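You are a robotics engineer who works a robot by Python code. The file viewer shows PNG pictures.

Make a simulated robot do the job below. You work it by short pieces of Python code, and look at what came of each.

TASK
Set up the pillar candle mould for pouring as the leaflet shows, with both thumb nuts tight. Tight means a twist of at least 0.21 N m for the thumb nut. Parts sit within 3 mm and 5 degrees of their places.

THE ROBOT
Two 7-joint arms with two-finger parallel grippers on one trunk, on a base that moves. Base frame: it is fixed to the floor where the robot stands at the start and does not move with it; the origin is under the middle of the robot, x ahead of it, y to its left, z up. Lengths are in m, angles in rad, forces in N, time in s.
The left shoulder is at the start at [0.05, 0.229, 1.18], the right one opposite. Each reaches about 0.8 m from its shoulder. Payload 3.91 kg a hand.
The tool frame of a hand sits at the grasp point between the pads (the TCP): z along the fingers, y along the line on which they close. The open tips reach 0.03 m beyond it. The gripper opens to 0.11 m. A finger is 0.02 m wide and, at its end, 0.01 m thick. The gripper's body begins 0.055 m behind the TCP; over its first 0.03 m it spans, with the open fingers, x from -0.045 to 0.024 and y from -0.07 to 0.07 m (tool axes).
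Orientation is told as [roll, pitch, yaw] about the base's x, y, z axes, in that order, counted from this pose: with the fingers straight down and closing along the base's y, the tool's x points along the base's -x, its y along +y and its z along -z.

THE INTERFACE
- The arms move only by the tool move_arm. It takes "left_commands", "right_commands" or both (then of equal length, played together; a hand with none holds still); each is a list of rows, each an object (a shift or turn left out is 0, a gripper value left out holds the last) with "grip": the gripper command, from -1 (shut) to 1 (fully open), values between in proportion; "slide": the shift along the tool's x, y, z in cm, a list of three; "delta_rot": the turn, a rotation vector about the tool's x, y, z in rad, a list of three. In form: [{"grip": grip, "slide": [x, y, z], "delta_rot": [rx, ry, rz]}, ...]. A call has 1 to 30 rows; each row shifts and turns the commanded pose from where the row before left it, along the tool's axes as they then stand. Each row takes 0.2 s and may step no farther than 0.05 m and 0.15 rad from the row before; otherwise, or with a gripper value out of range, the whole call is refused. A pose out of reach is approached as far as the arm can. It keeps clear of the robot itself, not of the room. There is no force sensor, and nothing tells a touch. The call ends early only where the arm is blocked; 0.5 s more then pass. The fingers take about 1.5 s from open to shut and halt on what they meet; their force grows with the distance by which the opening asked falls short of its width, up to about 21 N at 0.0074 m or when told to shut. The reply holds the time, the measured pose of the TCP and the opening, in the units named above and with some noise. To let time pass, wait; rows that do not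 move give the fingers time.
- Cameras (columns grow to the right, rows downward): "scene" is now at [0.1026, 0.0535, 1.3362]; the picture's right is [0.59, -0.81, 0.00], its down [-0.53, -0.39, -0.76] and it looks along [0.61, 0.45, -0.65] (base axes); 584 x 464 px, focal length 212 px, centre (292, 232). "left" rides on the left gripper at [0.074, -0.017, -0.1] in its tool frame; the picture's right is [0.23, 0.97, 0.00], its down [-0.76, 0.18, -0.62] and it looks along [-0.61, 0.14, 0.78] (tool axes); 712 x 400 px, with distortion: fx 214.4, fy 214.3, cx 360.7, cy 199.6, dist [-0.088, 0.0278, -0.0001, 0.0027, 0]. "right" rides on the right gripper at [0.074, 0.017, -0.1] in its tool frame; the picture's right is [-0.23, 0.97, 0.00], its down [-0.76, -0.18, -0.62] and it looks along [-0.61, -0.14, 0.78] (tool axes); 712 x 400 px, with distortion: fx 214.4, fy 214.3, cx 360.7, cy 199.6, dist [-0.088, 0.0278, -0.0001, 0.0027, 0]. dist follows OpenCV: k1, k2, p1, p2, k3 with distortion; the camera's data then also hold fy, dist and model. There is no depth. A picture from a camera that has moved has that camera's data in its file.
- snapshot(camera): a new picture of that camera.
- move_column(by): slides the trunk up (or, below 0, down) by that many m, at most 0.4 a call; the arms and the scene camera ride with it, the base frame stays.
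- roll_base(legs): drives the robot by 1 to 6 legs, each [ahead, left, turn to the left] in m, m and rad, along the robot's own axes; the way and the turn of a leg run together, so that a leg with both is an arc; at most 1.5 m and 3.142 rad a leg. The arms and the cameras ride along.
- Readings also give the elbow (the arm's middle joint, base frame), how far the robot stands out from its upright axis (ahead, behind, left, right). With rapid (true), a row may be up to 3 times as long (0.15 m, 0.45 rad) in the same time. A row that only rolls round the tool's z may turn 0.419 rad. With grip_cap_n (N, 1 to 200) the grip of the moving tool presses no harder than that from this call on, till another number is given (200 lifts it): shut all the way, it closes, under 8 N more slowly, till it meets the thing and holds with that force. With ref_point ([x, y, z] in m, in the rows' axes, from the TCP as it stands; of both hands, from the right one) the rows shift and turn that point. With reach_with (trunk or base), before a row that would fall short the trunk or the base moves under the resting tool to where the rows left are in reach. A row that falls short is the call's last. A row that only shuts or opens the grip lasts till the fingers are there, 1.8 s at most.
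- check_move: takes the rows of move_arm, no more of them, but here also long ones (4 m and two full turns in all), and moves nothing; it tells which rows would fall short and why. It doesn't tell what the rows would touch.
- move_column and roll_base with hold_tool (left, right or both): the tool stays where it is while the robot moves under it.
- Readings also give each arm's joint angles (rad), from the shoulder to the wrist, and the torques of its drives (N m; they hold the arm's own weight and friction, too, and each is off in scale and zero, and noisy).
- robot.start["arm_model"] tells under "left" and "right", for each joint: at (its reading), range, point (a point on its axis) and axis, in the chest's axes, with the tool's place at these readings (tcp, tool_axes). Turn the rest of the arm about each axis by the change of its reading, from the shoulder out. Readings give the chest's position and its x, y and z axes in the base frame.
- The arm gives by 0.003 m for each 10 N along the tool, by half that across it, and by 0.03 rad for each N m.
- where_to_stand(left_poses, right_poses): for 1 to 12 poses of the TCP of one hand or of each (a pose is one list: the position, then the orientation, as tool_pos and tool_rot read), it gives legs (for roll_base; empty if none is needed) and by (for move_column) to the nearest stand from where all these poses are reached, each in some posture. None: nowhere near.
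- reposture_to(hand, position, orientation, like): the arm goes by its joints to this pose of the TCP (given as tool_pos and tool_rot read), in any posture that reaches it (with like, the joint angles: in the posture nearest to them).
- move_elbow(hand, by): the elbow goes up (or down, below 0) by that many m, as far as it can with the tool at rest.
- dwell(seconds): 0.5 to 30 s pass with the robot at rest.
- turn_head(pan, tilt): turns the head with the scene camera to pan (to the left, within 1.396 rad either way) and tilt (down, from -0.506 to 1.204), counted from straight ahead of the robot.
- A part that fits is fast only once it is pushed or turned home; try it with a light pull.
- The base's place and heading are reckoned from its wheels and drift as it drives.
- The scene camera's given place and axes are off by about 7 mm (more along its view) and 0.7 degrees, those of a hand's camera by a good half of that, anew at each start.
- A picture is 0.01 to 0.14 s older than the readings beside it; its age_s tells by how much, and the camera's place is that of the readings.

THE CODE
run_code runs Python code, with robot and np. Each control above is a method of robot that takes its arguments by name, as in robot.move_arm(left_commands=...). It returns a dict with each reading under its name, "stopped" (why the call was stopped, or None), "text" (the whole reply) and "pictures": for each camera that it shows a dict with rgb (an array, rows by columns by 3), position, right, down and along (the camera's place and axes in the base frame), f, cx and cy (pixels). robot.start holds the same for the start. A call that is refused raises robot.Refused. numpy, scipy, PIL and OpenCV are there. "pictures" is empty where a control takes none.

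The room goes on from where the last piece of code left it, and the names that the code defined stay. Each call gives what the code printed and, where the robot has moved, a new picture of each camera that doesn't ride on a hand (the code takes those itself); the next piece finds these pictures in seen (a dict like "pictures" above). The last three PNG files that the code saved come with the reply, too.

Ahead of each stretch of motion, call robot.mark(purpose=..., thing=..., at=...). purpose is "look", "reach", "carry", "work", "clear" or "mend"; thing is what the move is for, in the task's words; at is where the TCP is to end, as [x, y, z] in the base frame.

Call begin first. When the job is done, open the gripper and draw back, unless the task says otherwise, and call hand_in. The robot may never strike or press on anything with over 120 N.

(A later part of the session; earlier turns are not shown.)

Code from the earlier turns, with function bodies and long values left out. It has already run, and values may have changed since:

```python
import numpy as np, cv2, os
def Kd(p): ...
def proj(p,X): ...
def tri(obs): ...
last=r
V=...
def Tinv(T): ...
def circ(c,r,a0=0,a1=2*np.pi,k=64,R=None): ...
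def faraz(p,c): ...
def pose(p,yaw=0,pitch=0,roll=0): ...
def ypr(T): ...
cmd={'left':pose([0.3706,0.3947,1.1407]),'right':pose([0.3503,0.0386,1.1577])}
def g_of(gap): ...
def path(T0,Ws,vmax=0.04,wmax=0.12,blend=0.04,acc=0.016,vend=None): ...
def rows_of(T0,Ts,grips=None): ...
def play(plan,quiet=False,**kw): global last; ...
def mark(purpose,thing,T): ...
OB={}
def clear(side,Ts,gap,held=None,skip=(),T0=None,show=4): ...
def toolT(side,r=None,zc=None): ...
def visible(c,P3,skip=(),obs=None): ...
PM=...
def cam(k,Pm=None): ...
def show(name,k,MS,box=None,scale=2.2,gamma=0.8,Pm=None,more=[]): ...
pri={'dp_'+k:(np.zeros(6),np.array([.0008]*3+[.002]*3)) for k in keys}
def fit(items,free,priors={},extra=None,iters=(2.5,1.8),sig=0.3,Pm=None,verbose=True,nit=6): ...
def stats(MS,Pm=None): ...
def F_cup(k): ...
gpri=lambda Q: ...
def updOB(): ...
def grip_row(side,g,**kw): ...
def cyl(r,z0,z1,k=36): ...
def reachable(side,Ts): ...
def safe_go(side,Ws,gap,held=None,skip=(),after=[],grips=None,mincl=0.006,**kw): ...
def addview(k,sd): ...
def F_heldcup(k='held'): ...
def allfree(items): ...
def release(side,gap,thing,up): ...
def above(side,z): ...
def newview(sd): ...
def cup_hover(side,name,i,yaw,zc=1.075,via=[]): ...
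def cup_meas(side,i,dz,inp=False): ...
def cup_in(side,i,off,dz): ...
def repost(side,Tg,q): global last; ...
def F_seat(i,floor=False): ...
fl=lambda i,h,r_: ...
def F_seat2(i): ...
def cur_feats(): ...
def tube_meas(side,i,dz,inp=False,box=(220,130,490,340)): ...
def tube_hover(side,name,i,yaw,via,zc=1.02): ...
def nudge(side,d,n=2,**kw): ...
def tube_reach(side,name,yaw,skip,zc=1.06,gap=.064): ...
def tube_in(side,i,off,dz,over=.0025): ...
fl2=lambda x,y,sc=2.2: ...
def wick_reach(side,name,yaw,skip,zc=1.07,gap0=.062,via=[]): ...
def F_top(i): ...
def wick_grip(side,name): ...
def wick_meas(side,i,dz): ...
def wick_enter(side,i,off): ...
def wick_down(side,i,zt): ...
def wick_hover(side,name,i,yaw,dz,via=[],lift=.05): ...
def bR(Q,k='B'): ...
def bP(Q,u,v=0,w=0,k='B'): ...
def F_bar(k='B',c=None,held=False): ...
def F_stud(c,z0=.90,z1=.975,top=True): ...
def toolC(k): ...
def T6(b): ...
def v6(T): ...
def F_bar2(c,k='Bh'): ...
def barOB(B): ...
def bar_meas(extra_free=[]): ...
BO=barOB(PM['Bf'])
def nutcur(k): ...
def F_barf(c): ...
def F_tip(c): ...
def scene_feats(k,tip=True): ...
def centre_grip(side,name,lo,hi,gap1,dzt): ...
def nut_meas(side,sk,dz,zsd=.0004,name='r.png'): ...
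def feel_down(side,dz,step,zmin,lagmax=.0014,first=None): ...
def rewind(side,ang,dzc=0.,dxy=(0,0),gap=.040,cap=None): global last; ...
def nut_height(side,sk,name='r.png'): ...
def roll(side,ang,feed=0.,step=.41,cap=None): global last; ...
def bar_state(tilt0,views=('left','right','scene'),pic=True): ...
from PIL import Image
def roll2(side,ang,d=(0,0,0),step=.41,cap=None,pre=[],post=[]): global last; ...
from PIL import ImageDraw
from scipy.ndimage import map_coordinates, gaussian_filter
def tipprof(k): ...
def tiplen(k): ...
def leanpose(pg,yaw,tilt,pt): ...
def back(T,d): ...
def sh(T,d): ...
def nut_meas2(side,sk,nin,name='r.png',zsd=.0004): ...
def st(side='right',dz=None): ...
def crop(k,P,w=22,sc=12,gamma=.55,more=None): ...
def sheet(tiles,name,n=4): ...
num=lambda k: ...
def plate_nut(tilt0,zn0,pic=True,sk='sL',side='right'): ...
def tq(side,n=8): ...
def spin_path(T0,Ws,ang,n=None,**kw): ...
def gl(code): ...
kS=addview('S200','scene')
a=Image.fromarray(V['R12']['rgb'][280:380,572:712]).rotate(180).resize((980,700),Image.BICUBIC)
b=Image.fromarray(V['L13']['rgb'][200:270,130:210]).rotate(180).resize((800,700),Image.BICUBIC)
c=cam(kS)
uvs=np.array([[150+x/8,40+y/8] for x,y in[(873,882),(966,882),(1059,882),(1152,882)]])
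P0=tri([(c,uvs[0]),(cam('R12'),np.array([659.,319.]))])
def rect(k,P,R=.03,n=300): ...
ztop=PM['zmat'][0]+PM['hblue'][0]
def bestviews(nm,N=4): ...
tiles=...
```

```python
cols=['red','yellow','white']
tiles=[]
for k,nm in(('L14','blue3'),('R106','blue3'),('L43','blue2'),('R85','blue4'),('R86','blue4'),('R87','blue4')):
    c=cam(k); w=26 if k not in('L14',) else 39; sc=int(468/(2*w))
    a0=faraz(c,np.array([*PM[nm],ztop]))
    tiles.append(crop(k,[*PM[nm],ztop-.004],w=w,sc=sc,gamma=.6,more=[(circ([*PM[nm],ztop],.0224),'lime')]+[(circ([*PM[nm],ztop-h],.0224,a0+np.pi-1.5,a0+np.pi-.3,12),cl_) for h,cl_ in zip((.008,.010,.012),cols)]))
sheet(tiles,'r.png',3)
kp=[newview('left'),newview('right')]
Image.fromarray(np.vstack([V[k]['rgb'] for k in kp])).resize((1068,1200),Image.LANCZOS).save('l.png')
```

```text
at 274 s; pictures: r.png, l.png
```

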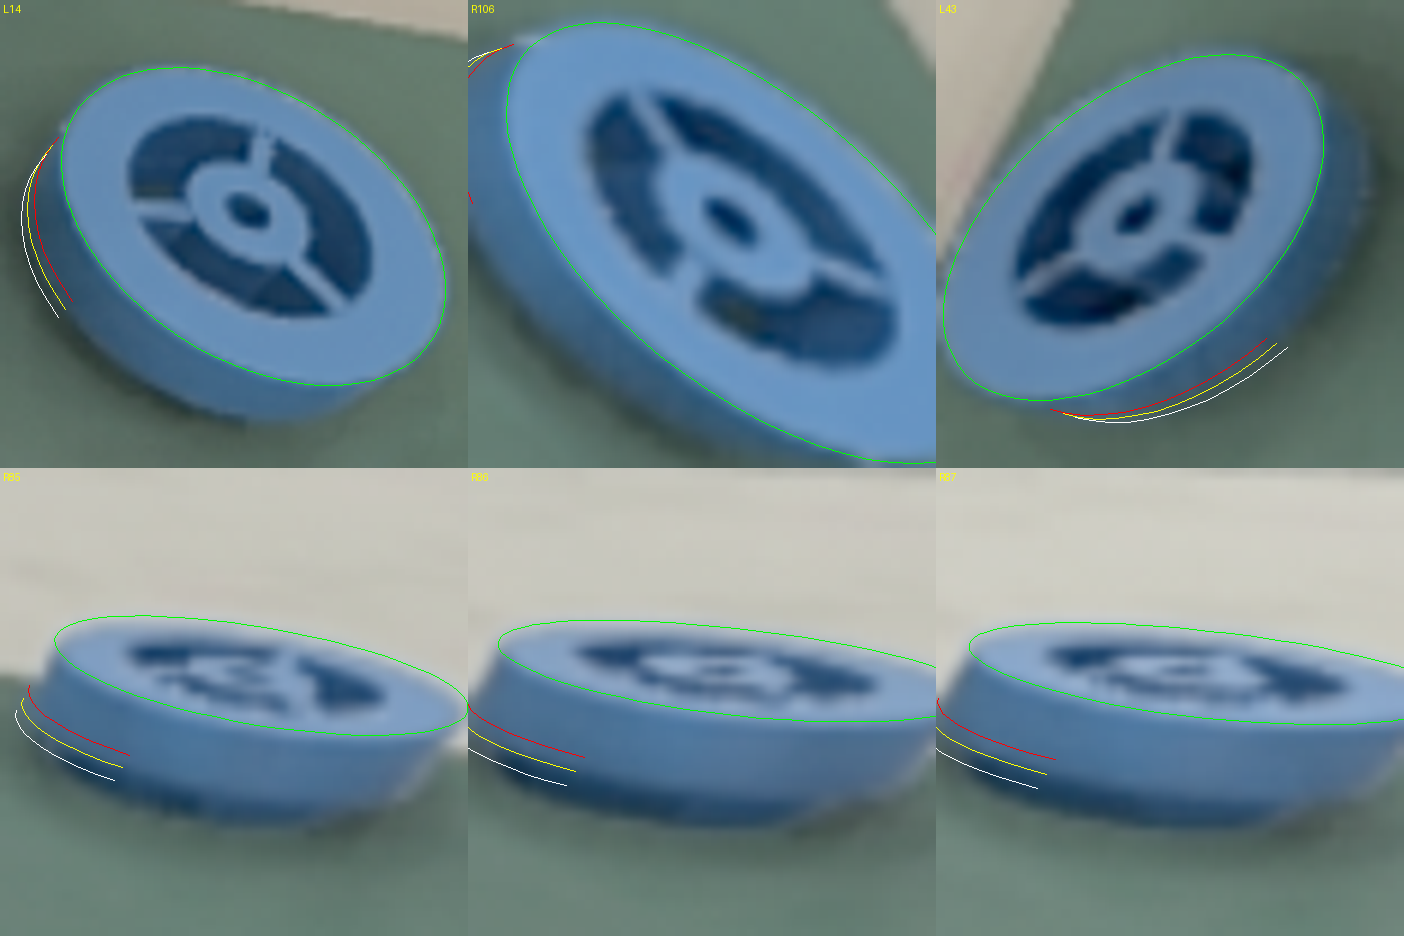

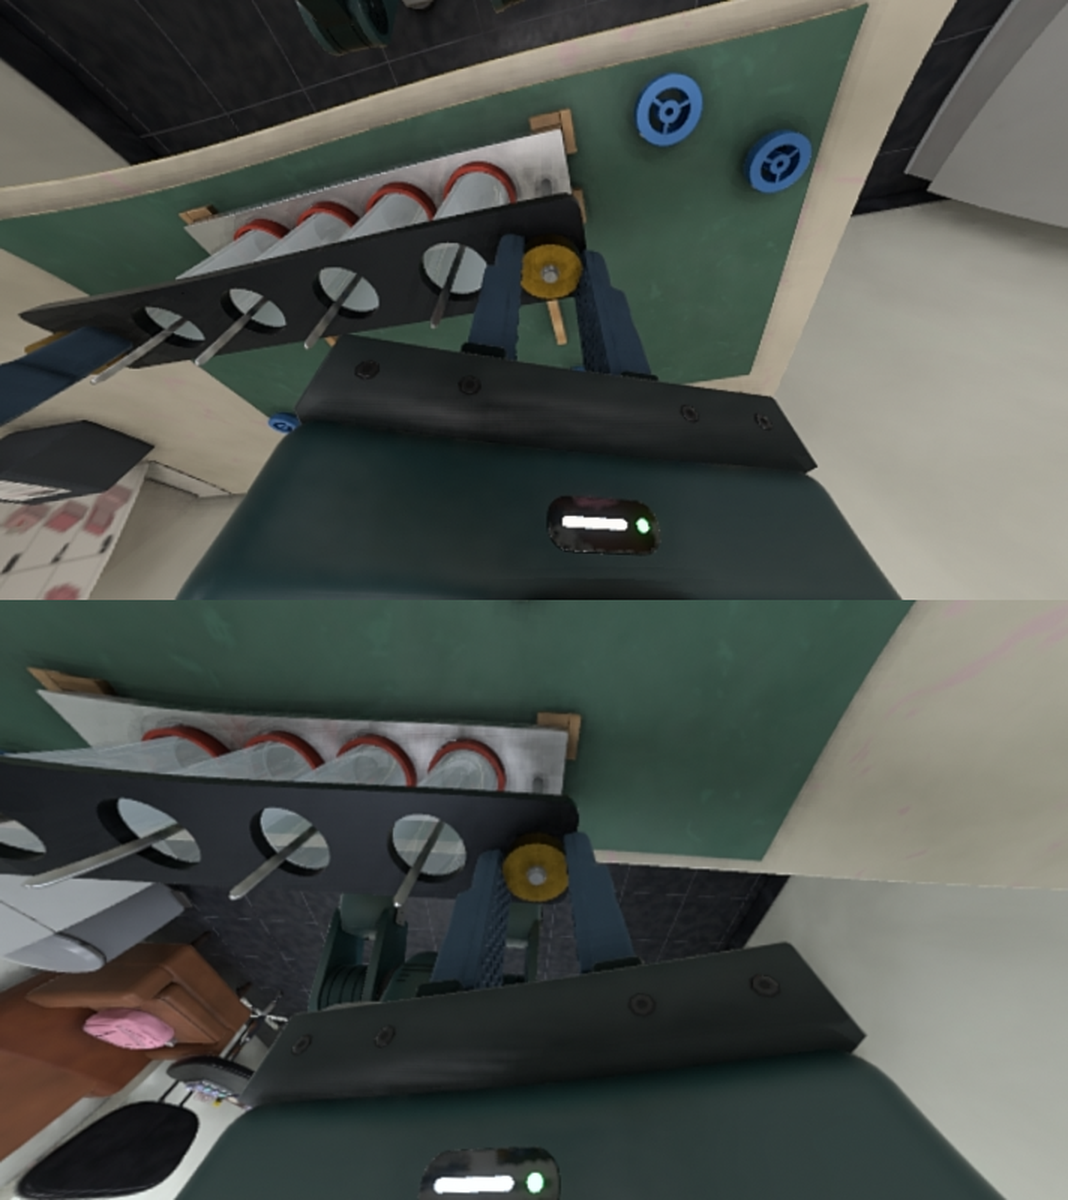

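```python
def pinP(Q,i,z):
    u=(z-.878)/(1.02-.878); return np.array([*(Q['pb%d'%i]*(1-u)+Q['p%d'%i]*u),z])
def F_pin(c,i,z0=.989,z1=1.018,skipx=()):
    o=[]; d=PM['p%d'%i]-c['position'][:2]; L=np.linalg.norm(d)
    if L<.015 or L>.24: return o
    d=d/L; s_=.002/L
    for sg in(1,-1):
        e=np.array([*(sg*np.array([-d[1],d[0]])*np.sqrt(1-s_*s_)-d*s_),0])
        o.append(('p%d%d'%(i,sg),'l',(lambda e:lambda Q:(pinP(Q,i,z0)+e*Q['rpin'][0],pinP(Q,i,z1)+e*Q['rpin'][0],e))(e),20,'gray',0,('w%d'%i,'t%d'%i)+tuple(BO)+tuple(skipx),4))
    return o
for i in range(4): PM['p%d'%i]=PM['t%d'%i].copy(); PM['pb%d'%i]=PM['t%d'%i].copy()
PM['rpin']=np.array([.002])
kq=kp+['L132']
for k in kq:
    V[k]['OB']['nL']=OB['nL']; V[k]['OB']['nR']=OB['nR']
    sd='left' if V[k]['cam']=='right' else 'right'; T=toolT(sd); V[k]['OB']['h'+sd]=(T[0,3],T[1,3],.03,T[2,3]-.03,T[2,3]+.05)
pr={'dp_'+k:pri['dp_'+k] for k in kq}; pr['Bf']=(PM['Bf'].copy(),np.array([.001,.001,.001,.003,.003,.003]))
MS=fit([(k,scene_feats(k,False)) for k in kq],list(pr),pr,iters=(2.5,1.5))
for i in range(4): pr['p%d'%i]=(PM['p%d'%i].copy(),.002)
pr['rpin']=(np.array([.002]),.0003)
MS=fit([(k,scene_feats(k,False)+sum([F_pin(cam(k),i) for i in range(4)],[])) for k in kq],list(pr),pr,iters=(2.5,1.8,1.5))
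holes=[bP(PM,(1.5-i)*PM['pitch'][0],k='Bf') for i in range(4)]
for i in range(4): print(i,'hole',(holes[i]*1e3).round(1),'pin-hole',((PM['p%d'%i]-holes[i][:2])*1e3).round(2))
tipm=[circ(pinP(PM,i,z),r_) for i in range(4) for z,r_ in((1.02,.002),(1.026,.001))]
show('l.png',kp[0],MS,(370,130,670,280),4.7,.7,more=tipm); show('r.png',kp[1],MS,(390,180,710,300),4.4,.7,more=tipm)
```

```text
dp_L133 [-0.22  0.12 -0.1  -1.9  -3.53  1.87] +- [0.26 0.18 0.15 0.52 1.15 0.46]
dp_R134 [ 1.2  -0.14 -0.33 -0.05  3.74  0.02] +- [0.27 0.18 0.22 0.64 1.17 0.7 ]
dp_L132 [-0.86 -0.03  0.15 -1.64 -3.19  0.02] +- [0.23 0.18 0.14 0.5  0.95 0.45]
Bf [340.93 -10.06 985.94  -0.33   1.06   1.59] +- [0.11 0.11 0.09 0.57 1.71 0.53]
dp_L133 [-0.24  0.11 -0.11 -1.89 -3.68  1.99] +- [0.25 0.17 0.15 0.51 1.09 0.44]
dp_R134 [ 1.24 -0.11 -0.33 -0.08  3.79  0.08] +- [0.26 0.18 0.22 0.64 1.15 0.69]
dp_L132 [-0.85 -0.03  0.14 -1.67 -3.19  0.14] +- [0.22 0.17 0.14 0.48 0.93 0.44]
Bf [340.96 -10.05 985.94  -0.36   1.13   1.66] +- [0.11 0.11 0.09 0.57 1.7  0.53]
p0 [340.45  88.08] +- [1.2  0.89]
p1 [340.63  22.66] +- [0.29 0.46]
p2 [340.67 -44.81] +- [0.23 0.38]
p3 [ 340.92 -108.54] +- [1.35 0.83]
rpin [2.04] +- [0.02]
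0 hole [340.8  88.8 985.9] pin-hole [-0.34 -0.74]
1 hole [340.9  22.9 985.9] pin-hole [-0.27 -0.25]
2 hole [341.  -43.  985.9] pin-hole [-0.35 -1.8 ]
3 hole [ 341.1 -108.9  986. ] pin-hole [-0.2   0.38]
at 274 s; pictures: l.png, r.png
```

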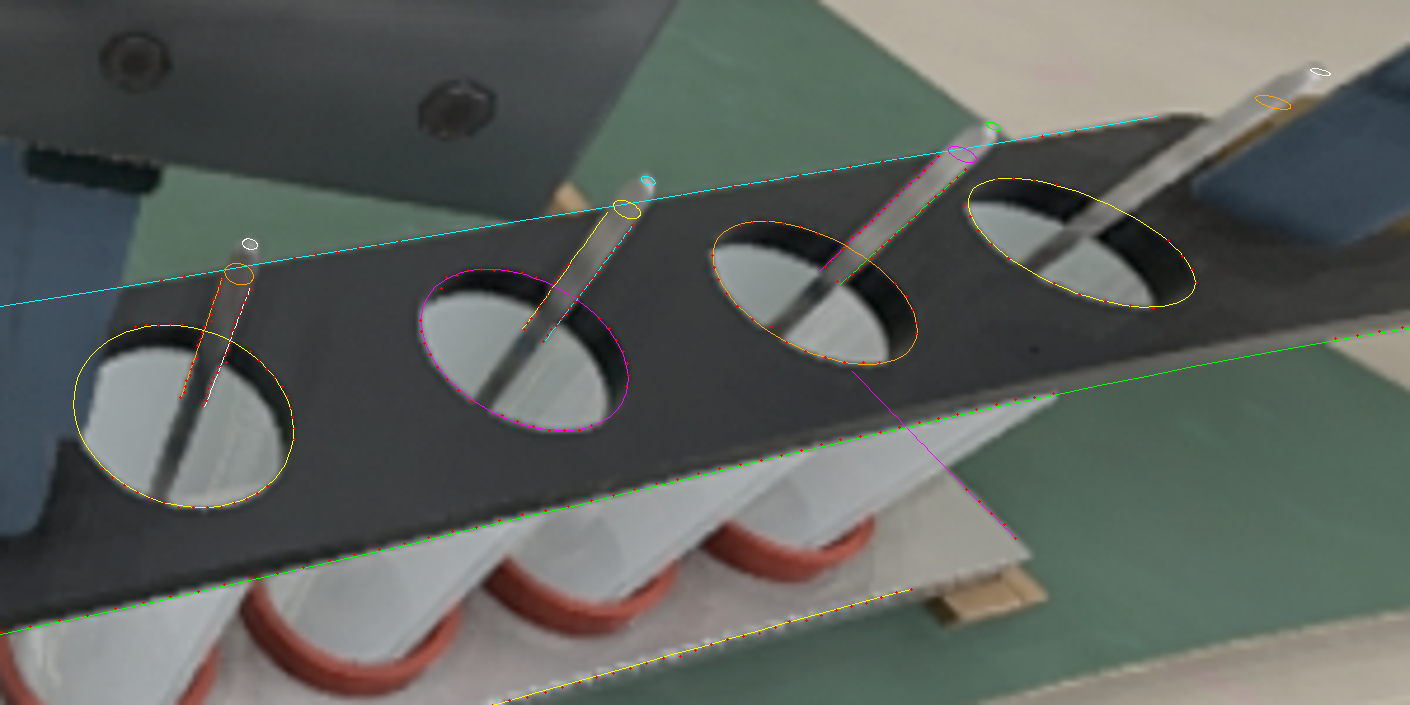

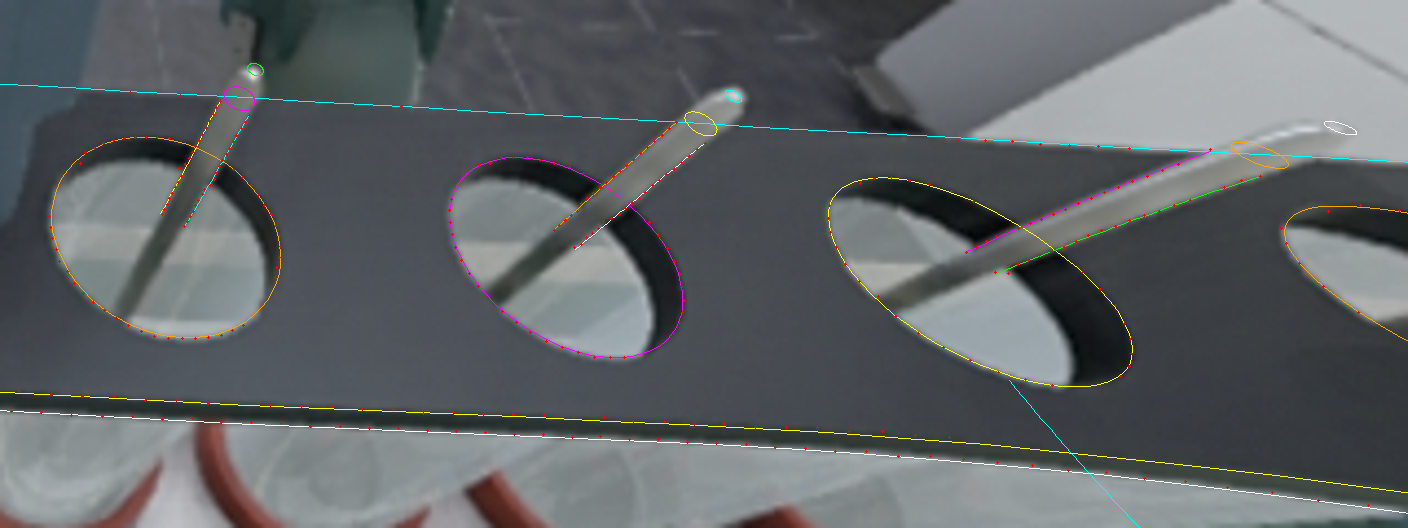

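```python
PM['rwin']=np.array([.0142]); PM['rhub']=np.array([.0073]); PM['rch']=np.array([.0026])
def F_cap(key='hc',skip=('held',)):
    sk=tuple(skip)
    return [(key+'o','c',lambda Q:(Q[key],Q['rblue'][0]),'all','gray',0,sk,4),(key+'w','c',lambda Q:(Q[key],Q['rwin'][0]),'all','gray',1,sk,6),(key+'h','c',lambda Q:(Q[key],Q['rhub'][0]),'all','gray',-1,sk,6),(key+'c','c',lambda Q:(Q[key],Q['rch'][0]),'all','gray',1,sk,6)]
def spokes(k,P):
    c=cam(k); a=np.radians(np.arange(0,360,1.)); I=V[k]['rgb'].astype(float).sum(2); pr_=0
    for r_ in(.0095,.0107,.012):
        uv=proj(c,np.c_[P[0]+r_*np.cos(a),P[1]+r_*np.sin(a),np.full(360,P[2])]); pr_=pr_+map_coordinates(I,[uv[:,1],uv[:,0]],order=3)
    f=pr_.reshape(3,120); f=np.minimum(f,np.percentile(pr_,97)).sum(0)+2*f.min(0); f=gaussian_filter(f,3,mode='wrap'); j=int(np.argmax(f)); return (j+60)%120-60
PM['hc']=np.array([*PM['blue1'],ztop])
MS=fit([('L17',F_cap('hc',('blue1',)))],['hc','rwin','rhub','rch'],{'hc':(PM['hc'].copy(),np.array([.002,.002,.0001]))},iters=(2.5,1.5))
print([(nm,k,spokes(k,[*PM[nm],ztop])) for nm,k in(('blue1','L17'),('blue1','L132'),('blue2','L17'),('blue3','L14'),('blue3','L44'),('blue4','R63'),('blue4','R75'))])
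ZG=ztop+.0223
Tg=pose([PM['blue4'][0]-.0005,PM['blue4'][1]+.001,ZG+.001],-130)
Ws=[above('right',1.056),pose([.40,-.215,1.045],-155),pose([Tg[0,3]-.012,Tg[1,3]+.006,ZG+.04],-130),Tg]
Ts=path(cmd['right'],Ws,blend=.03,vend=.008); print(len(Ts),ypr(cmd['right'])); clear('right',Ts[:3],.044,skip=('studR',)); clear('right',Ts[3:],.062,T0=Ts[2],skip=('blue4',)); clear('right',Ts[3:],.062,T0=Ts[2])
print(robot.check_move(right_commands=rows_of(cmd['right'],Ts))['text'])
```

```text
hc [308.36 232.04 876.25] +- [0.05 0.05 0.1 ]
rwin [14.57] +- [0.07]
rhub [7.3] +- [0.07]
rch [2.6] +- [0.06]
[('blue1', 'L17', -13), ('blue1', 'L132', -13), ('blue2', 'L17', 6), ('blue3', 'L14', -21), ('blue3', 'L44', -21), ('blue4', 'R63', -20), ('blue4', 'R75', -21)]
13 [   0.        0.     -162.8057]
clearance mm [('nR', np.float64(5.2)), ('w3', np.float64(10.3)), ('bar1', np.float64(10.8)), ('bar2', np.float64(10.8))]
clearance mm [('nR', np.float64(15.2)), ('studR', np.float64(19.6)), ('bar1', np.float64(28.2)), ('bar3', np.float64(30.9))]
clearance mm [('blue4', np.float64(5.6)), ('nR', np.float64(15.2)), ('studR', np.float64(19.6)), ('bar1', np.float64(28.2))]
every row is in reach
at 274 s; pictures: scene
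```

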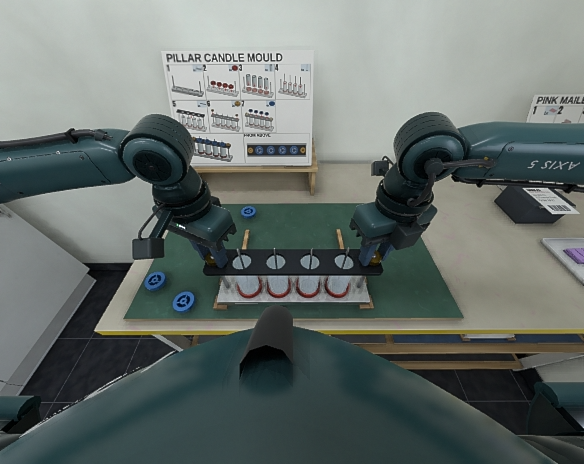

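```python
mark('clear','thumb nut',above('right',1.056))
play({'right':([cmd['right'].copy()],[g_of(.044)]),'left':([cmd['left'].copy()],[g_of(.044)])},quiet=True)
mark('reach','blue cap',Tg)
gs=[None]*3+list(np.linspace(g_of(.048),g_of(.062),4))+[None]*(len(Ts)-7)
play({'right':(Ts,gs)})
def cap_view(side,nm,name=None):
    k=newview(side); PM['hc']=np.array([*PM[nm],ztop])
    pr={'hc':(PM['hc'].copy(),np.array([.003,.003,.0005]))}
    MS=fit([(k,F_cap('hc',(nm,)))],list(pr),pr,iters=(3.5,2.5,1.5))
    e=(Tinv(toolC(k))@[*PM['hc'],1])[:3]; sp=spokes(k,PM['hc']); print('cap top in tool',e*1e3,'spoke',sp)
    show(name or side[0]+'.png',k,MS,(250,140,460,310),6,.7); return e,sp
e,sp=cap_view('right','blue4')
```

```text
right t 277.4 cmd [ 0.6215 -0.3406  0.8996] [   0.    0. -130.] | meas [ 3.2 -1.5 -0.9] [1. 3. 5.] | fk [ 2.3 -0.1 -0.7] [0. 1. 4.] zc 1.1801 
   gap 0.0624 q [1.452, 0.489, -1.696, 0.621, -1.484, 1.381, -0.747] tau [14.45, 0.01, 4.53, 1.03, -0.11, -0.15, 0.06]
hc [ 621.57 -342.61  876.05] +- [0.16 0.13 0.29]
cap top in tool [-2.8559 -0.47   22.8688] spoke -19
at 277 s; pictures: scene, r.png
```

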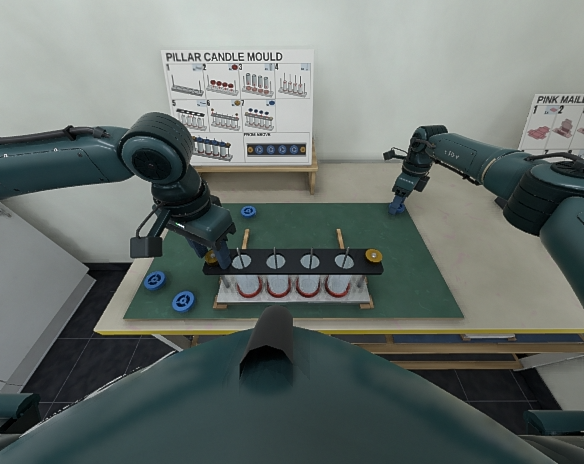

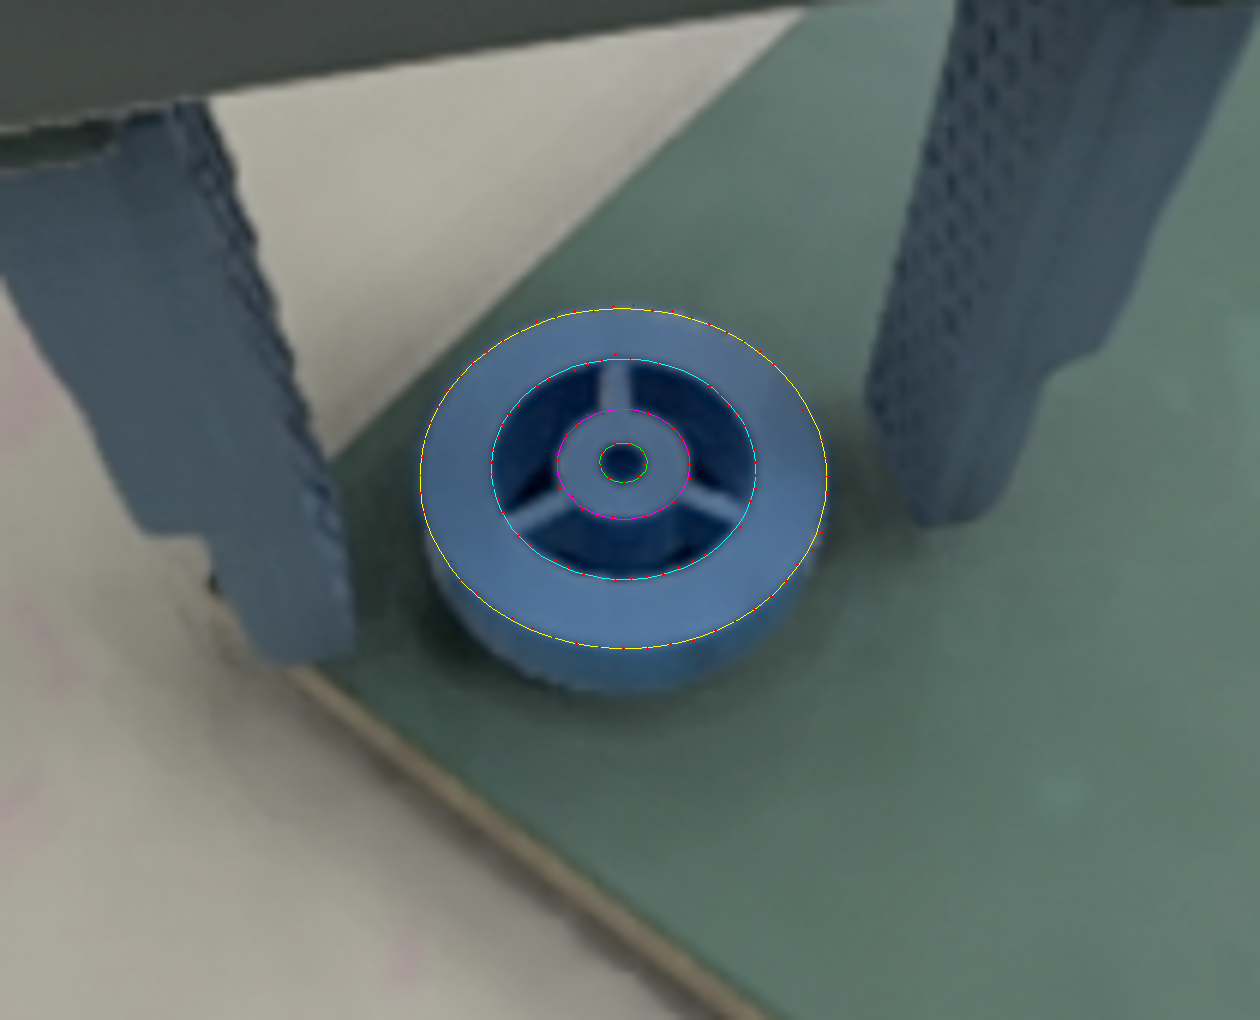

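```python
def cap_grip(side,e,hz=.0225):
    T=cmd[side].copy(); dd=e-[-.0008,0,hz]; Ts=[];gs=[]
    if np.linalg.norm(dd)>.0012: T[:3,3]+=T[:3,:3]@dd; Ts=[T.copy()];gs=[g_of(.054)]
    mark('reach','blue cap',T); r=play({side:(Ts+[T],gs+[-1])}); assert .040<r[side+'_finger_gap']<.047
heldC=cyl(.0224,.0225,.0395)
def cap_held(side,hz):
    k=newview(side); T=V[k]['Tfk']; PM['hc']=(T@[0,0,hz,1])[:3]; V[k]['OB']['held']=(*PM['hc'][:2],.0224,PM['hc'][2]-.016,PM['hc'][2]); return k
def cap_meas(side,i,hz,zsd=.0004,other=None):
    k=cap_held(side,hz); pr={'dp_'+k:pri['dp_'+k],'hc':(PM['hc'].copy(),np.array([.003,.003,zsd]))}
    items=[(k,scene_feats(k,False)+F_cap()+placed_feats())]
    MS=fit(items,list(pr),pr,iters=(3,2,1.5),verbose=False)
    sp=spokes(k,PM['hc']); print('dp',(PM['dp_'+k]*1e3).round(1),'cap top',(PM['hc']*1e3).round(2),'in tool',((Tinv(toolC(k))@[*PM['hc'],1])[:3]*1e3).round(1),'spoke',sp)
    op=PM['p%d'%i]-PM['hc'][:2]; oh=holes[i][:2]-PM['hc'][:2]; print('pin-cap',(op*1e3).round(2),'hole-cap',(oh*1e3).round(2))
    show(side[0]+'.png',k,MS,(210,130,500,360),4.6,.7,more=[np.array([pinP(PM,i,z) for z in(.9,1.026)])]); return op,oh,sp,k
placed={}
def placed_feats(): return sum([F_cap('cap%d'%j,('cap%d'%j,'w%d'%j,'t%d'%j)+tuple(BO))[:1] for j in placed],[])
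cap_grip('right',e)
k=newview('right'); PM['hc']=np.array([*PM['hc']]); pr={'hc':(PM['hc'].copy(),np.array([.003,.003,.0003]))}
MS=fit([(k,F_cap('hc',('blue4',)))],list(pr),pr,iters=(3,2,1.5)); cin=(Tinv(toolC(k))@[*PM['hc'],1])[:3]; sp=spokes(k,PM['hc']); print(cin*1e3,sp)
del OB['blue4']
yawp=-130+(30-sp); print(yawp)
Th=pose([0,0,0],yawp); Th[:3,3]=np.array([*PM['p3'],1.048])-Th[:3,:3]@cin+[-.0004,.001,.0007]
Ws=[sh(cmd['right'],(-.008,.004,.03)),pose([.42,-.17,1.07],-95),sh(Th,(.006,-.004,.012)),Th]
Ts=path(cmd['right'],Ws,blend=.035,vend=.008); print(len(Ts)); clear('right',Ts,.045,held=heldC,show=6); print(reachable('right',Ts))
```

```text
right t 278.5 cmd [ 0.6198 -0.3419  0.8992] [   0.    0. -130.] | meas [ 3.  -0.8 -0.6] [-0.  1.  3.] | fk [ 2.3 -0.1 -1.1] [-1.  1.  4.] zc 1.1800 
   gap 0.0432 q [1.452, 0.499, -1.698, 0.637, -1.485, 1.379, -0.74] tau [14.67, 0.2, 4.88, 0.95, -0.03, -0.06, 0.01]
hc [ 621.56 -342.12  875.88] +- [0.13 0.1  0.23]
[-0.4377 -0.3005 22.2445] -20
-80
13
clearance mm [('w3', np.float64(13.8)), ('nR', np.float64(33.3)), ('studR', np.float64(37.5)), ('w2', np.float64(38.7)), ('bar4', np.float64(45.7)), ('bar5', np.float64(45.7))]
True
at 279 s; pictures: scene
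```

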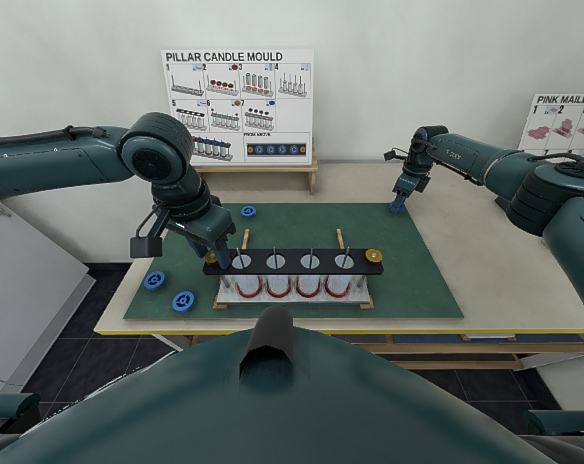

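```python
mark('carry','blue cap',sh(Th,(0,0,-.052)))
play({'right':(Ts,None)})
op,oh,sp,k=cap_meas('right',3,cin[2])
kl=newview('left'); pr={'dp_'+kl:pri['dp_'+kl]}; V[kl]['OB']['held']=V[k]['OB']['held']; T=toolT('right'); V[kl]['OB']['hr']=(T[0,3],T[1,3],.036,T[2,3]-.03,T[2,3]+.05)
MS=fit([(kl,scene_feats(kl,False))],list(pr),pr,iters=(2.5,1.5),verbose=False)
show('l.png',kl,MS,(560,60,712,200),8,.7,more=[circ(PM['hc']+[0,0,-z],r_) for z,r_ in((0,.0224),(.01,.0224),(.016,.0178))]+[circ(pinP(PM,3,1.026),.001)])
```

```text
right t 281.5 cmd [ 0.3407 -0.1071  1.0709] [  0.   0. -80.] | meas [ 1.  -0.8 -0.6] [1. 0. 0.] | fk [ 0.1 -0.7 -0.7] [-0.  1.  1.] zc 1.1835 
   gap 0.0432 q [1.806, 0.658, -1.548, 2.145, -1.323, 1.609, -0.253] tau [8.88, -1.36, 6.65, 0.16, -0.08, -0.14, 0.0]
dp [ 0.5  0.3  0.6  0.  -0.4 -0.1] cap top [ 341.08 -108.08 1048.15] in tool [-0.6 -0.4 22.7] spoke 30
pin-cap [-0.16 -0.46] hole-cap [ 0.04 -0.84]
at 282 s; pictures: scene, r.png, l.png
```

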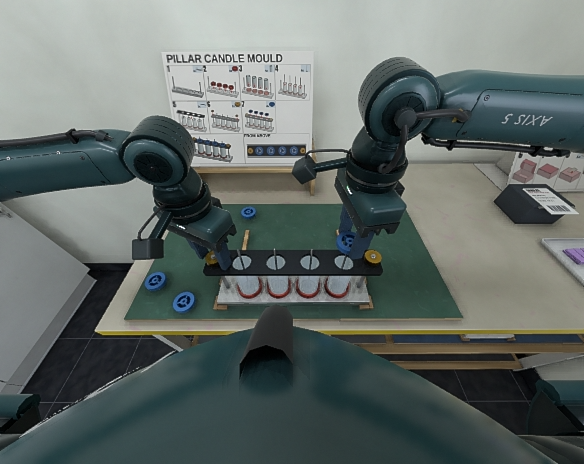

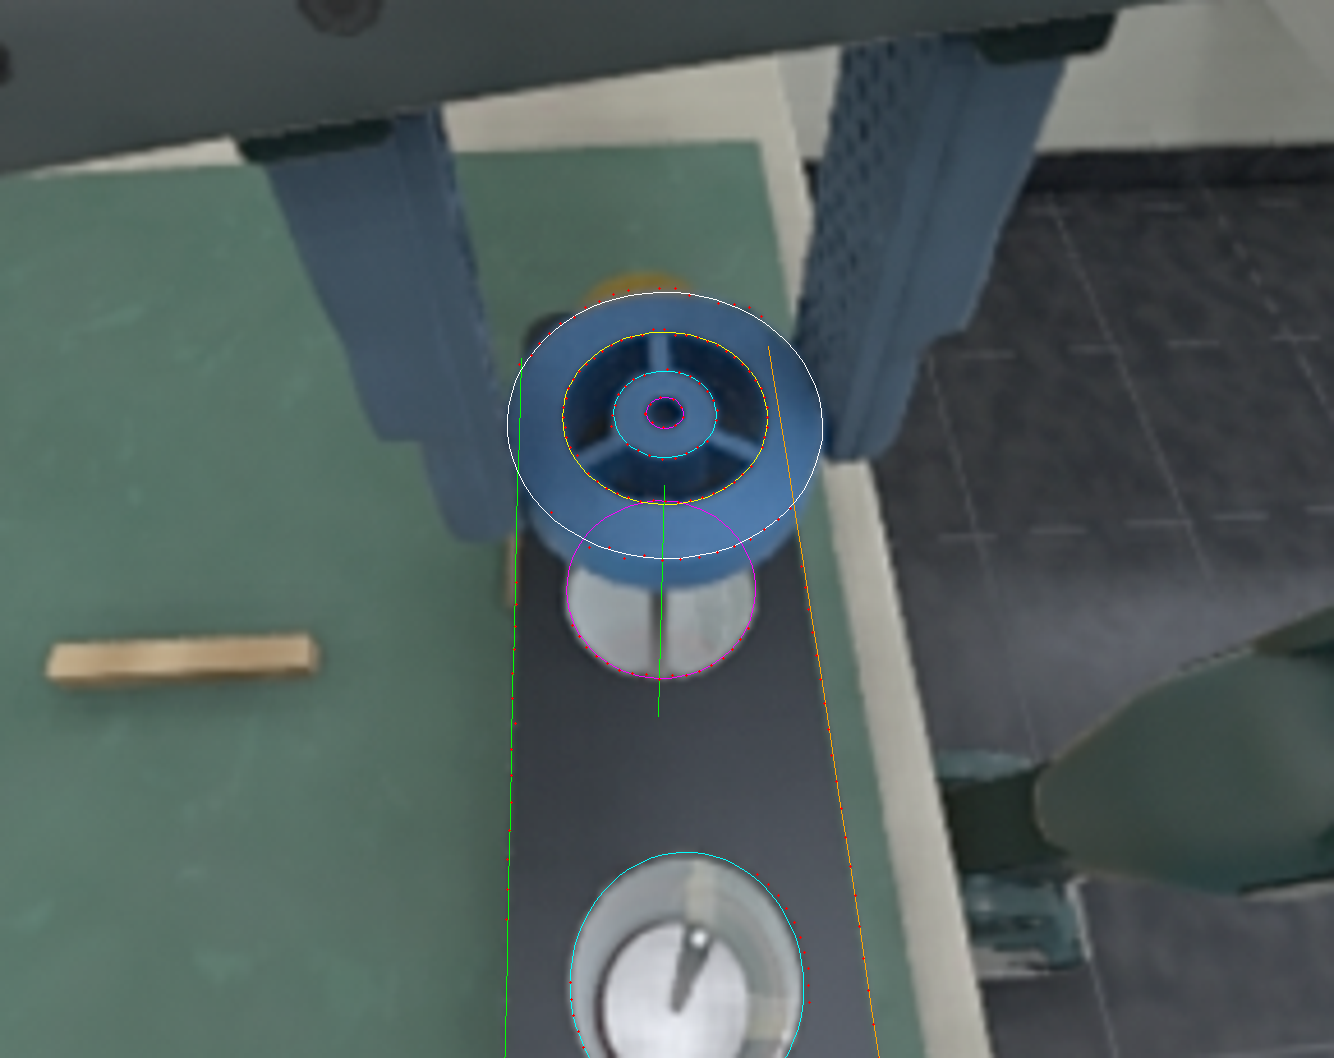

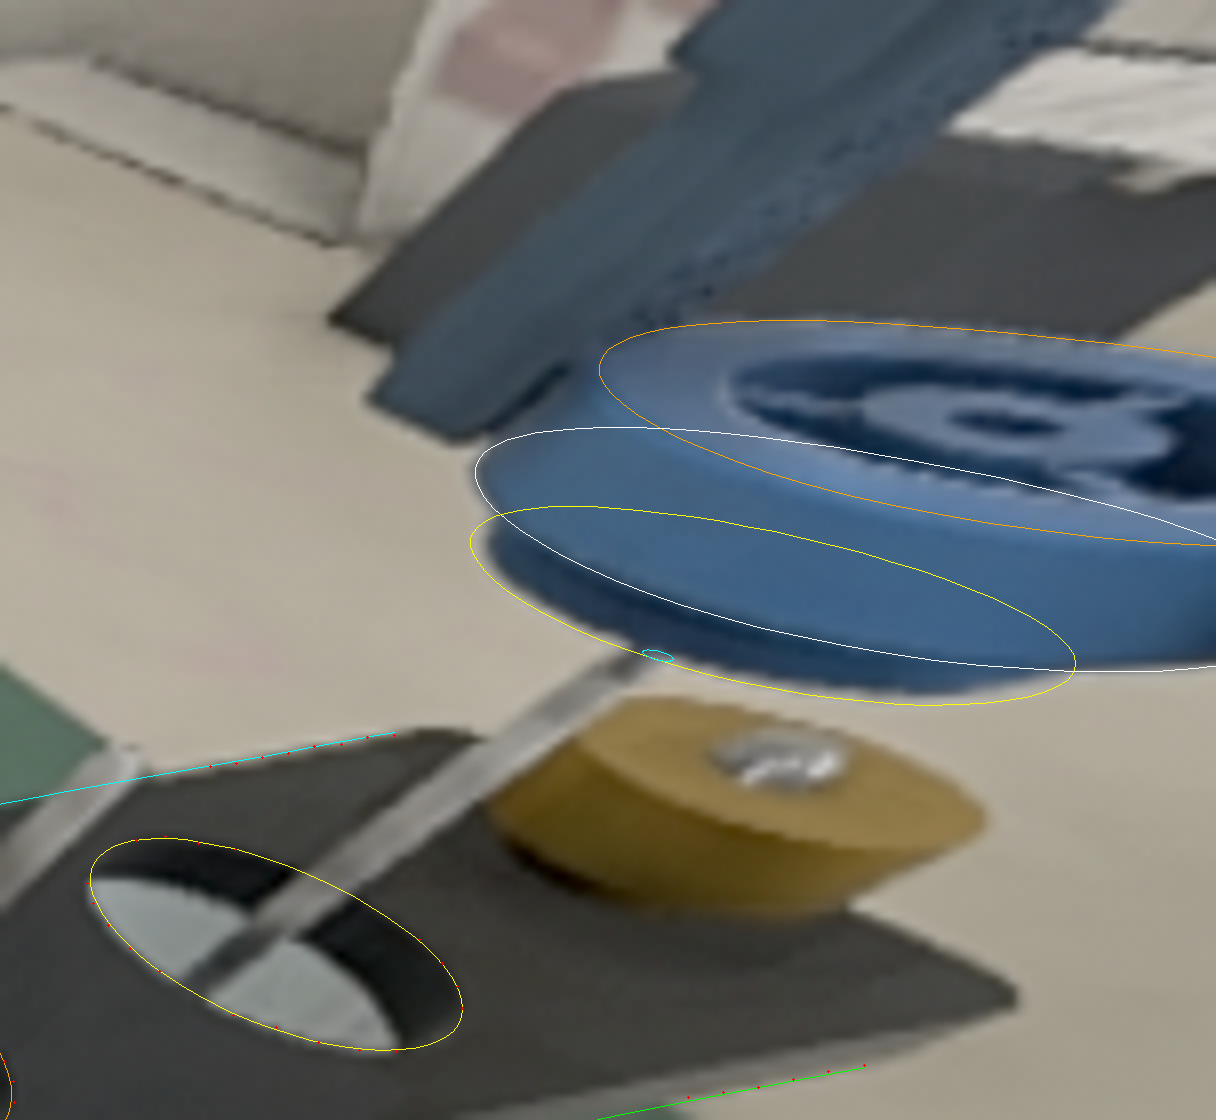

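```python
def lagof(side):
    T=toolT(side); e_=(T[:3,3]-cmd[side][:3,3]); print('  t',last['t'],'cap top %.4f'%(T[2,3]-capdz),'err',(e_*1e3).round(1),'tau',last[side+'_joint torques'],'gap',last[side+'_finger_gap']); return e_[2]
def cap_down(side,i,op,oh):
    z0=PM['hc'][2]; T0=cmd[side].copy(); at=lambda o,z:sh(T0,(o[0],o[1],z-z0))
    play({side:([at(op,z0-.003),at(op,z0-.008),at(op,z0-.0135)],None)},quiet=True)
    if lagof(side)>.001: return False
    play({side:([at(op,1.027),at((op+oh)/2,1.016),at(oh,1.008),at(oh,1.0045)],None)},quiet=True)
    return lagof(side)<.001
capdz=toolT('right')[2,3]-PM['hc'][2]
mark('carry','blue cap',sh(cmd['right'],(0,0,-.052)))
ok=cap_down('right',3,op+[.0004,0],oh); print(ok)
op,oh,sp,k=cap_meas('right',3,capdz)
```

```text
t 282.4 cap top 1.0353 err [ 0.5 -0.9 -0. ] tau [9.14, -1.08, 6.8, 0.41, -0.09, -0.13, 0.04] gap 0.0432
  t 283.5 cap top 1.0049 err [ 1.  -1.1 -0.3] tau [9.11, -0.59, 6.81, 0.88, -0.1, -0.13, -0.03] gap 0.0432
True
dp [ 0.5  0.6  0.4  0.2 -0.  -0.2] cap top [ 342.   -108.76 1004.99] in tool [-0.4 -0.4 22.4] spoke 26
pin-cap [-1.08  0.22] hole-cap [-0.88 -0.16]
at 284 s; pictures: scene, r.png
```

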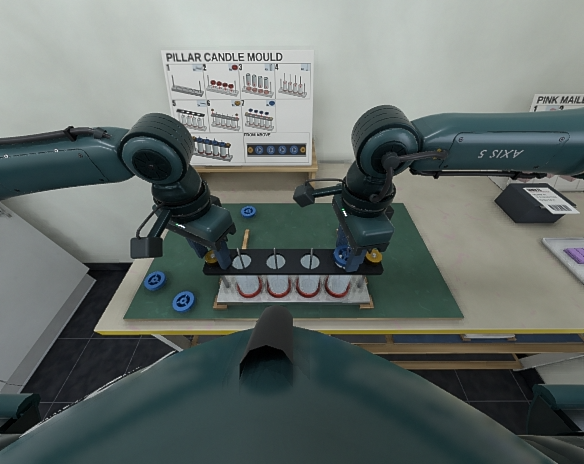

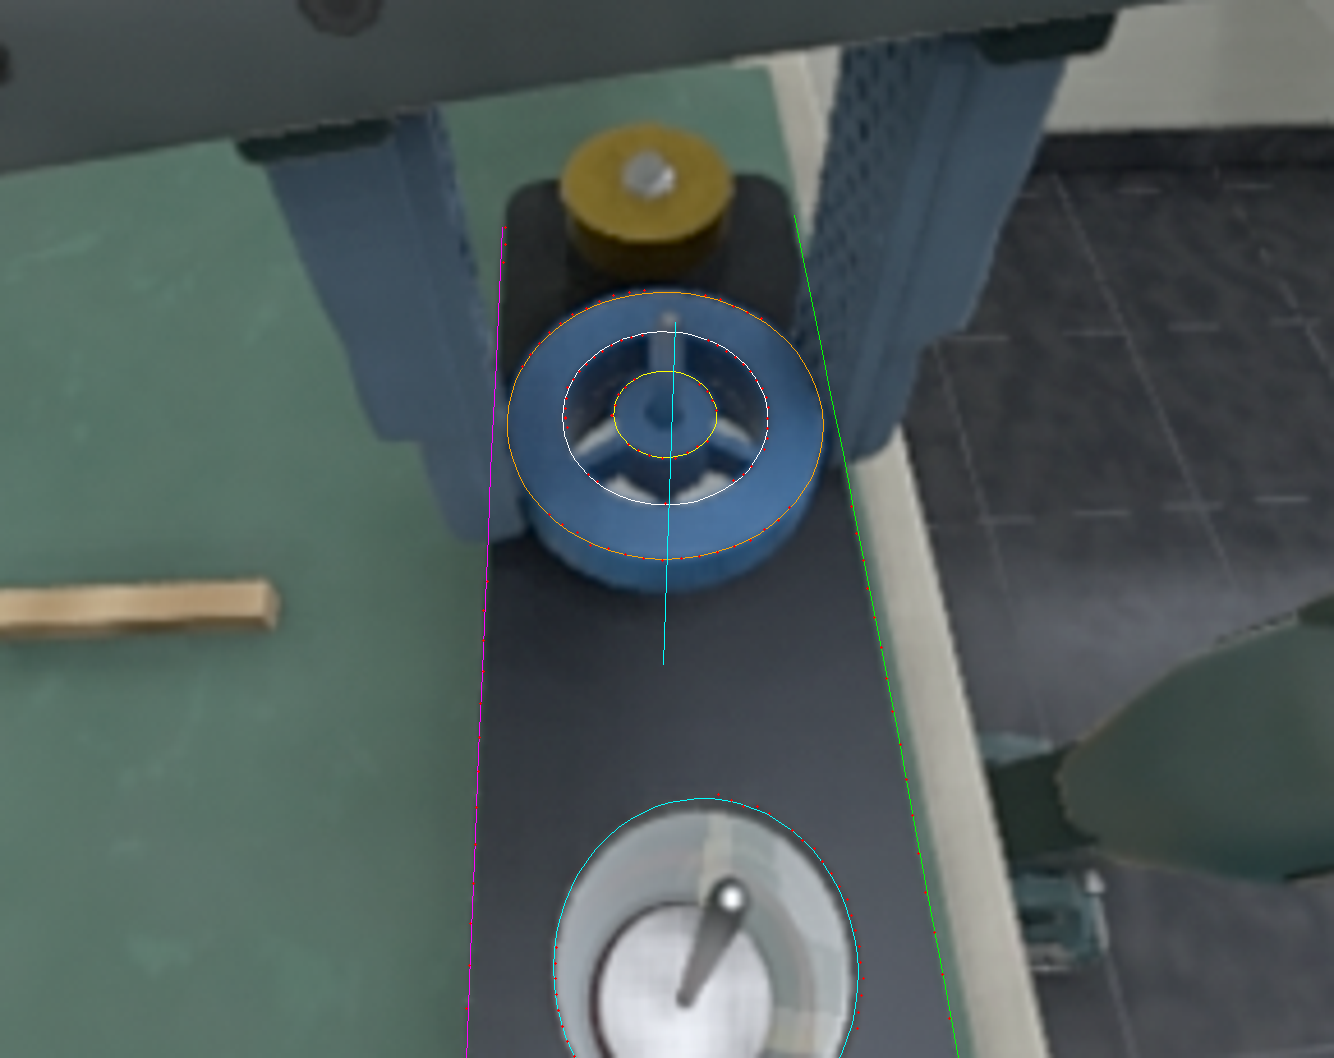

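```python
z0=PM['hc'][2]; T0=cmd['right'].copy(); atz=lambda o,z:sh(T0,(o[0],o[1],z-z0))
mark('carry','blue cap',atz(oh,.996))
play({'right':([atz(oh,1.003),atz(oh,.999)],None)},quiet=True); lg=lagof('right')
if lg<.0015:
    play({'right':([atz(oh,.9965)],None)},quiet=True); lg=lagof('right')
if lg<.0025:
    mark('work','blue cap',atz(oh,.996)); play({'right':([atz(oh,.993)],None)},quiet=True); lg=lagof('right')
op,oh2,sp,k=cap_meas('right',3,capdz,zsd=.001)
kl=newview('left'); pr={'dp_'+kl:pri['dp_'+kl]}; V[kl]['OB']['held']=V[k]['OB']['held']; T=toolT('right'); V[kl]['OB']['hr']=(T[0,3],T[1,3],.036,T[2,3]-.03,T[2,3]+.05)
MS=fit([(kl,scene_feats(kl,False))],list(pr),pr,iters=(2.5,1.5),verbose=False)
show('l.png',kl,MS,(560,120,712,220),8,.7,more=[circ(holes[3]+[0,0,z],r_) for z,r_ in((0,.0224),(.01,.0224))]+[circ(pinP(PM,3,1.026),.001)])
```

```text
t 284.2 cap top 0.9996 err [ 1.1 -1.5  0.3] tau [9.15, -1.35, 6.78, 0.99, -0.11, -0.14, 0.06] gap 0.0432
  t 284.7 cap top 0.9962 err [ 1.  -1.6 -0.6] tau [9.27, -1.5, 6.73, 0.89, 0.04, -0.09, 0.01] gap 0.0432
  t 285.2 cap top 0.9956 err [ 1.5 -1.7  2.4] tau [6.06, -1.54, 4.43, 1.12, -0.29, -0.39, 0.05] gap 0.0432
dp [-0.1  1.1 -0.   1.2 -0.1  3.4] cap top [ 341.25 -108.77  995.57] in tool [-0.2 -0.3 22. ] spoke 27
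pin-cap [-0.33  0.23] hole-cap [-0.13 -0.15]
at 285 s; pictures: scene, r.png, l.png
```

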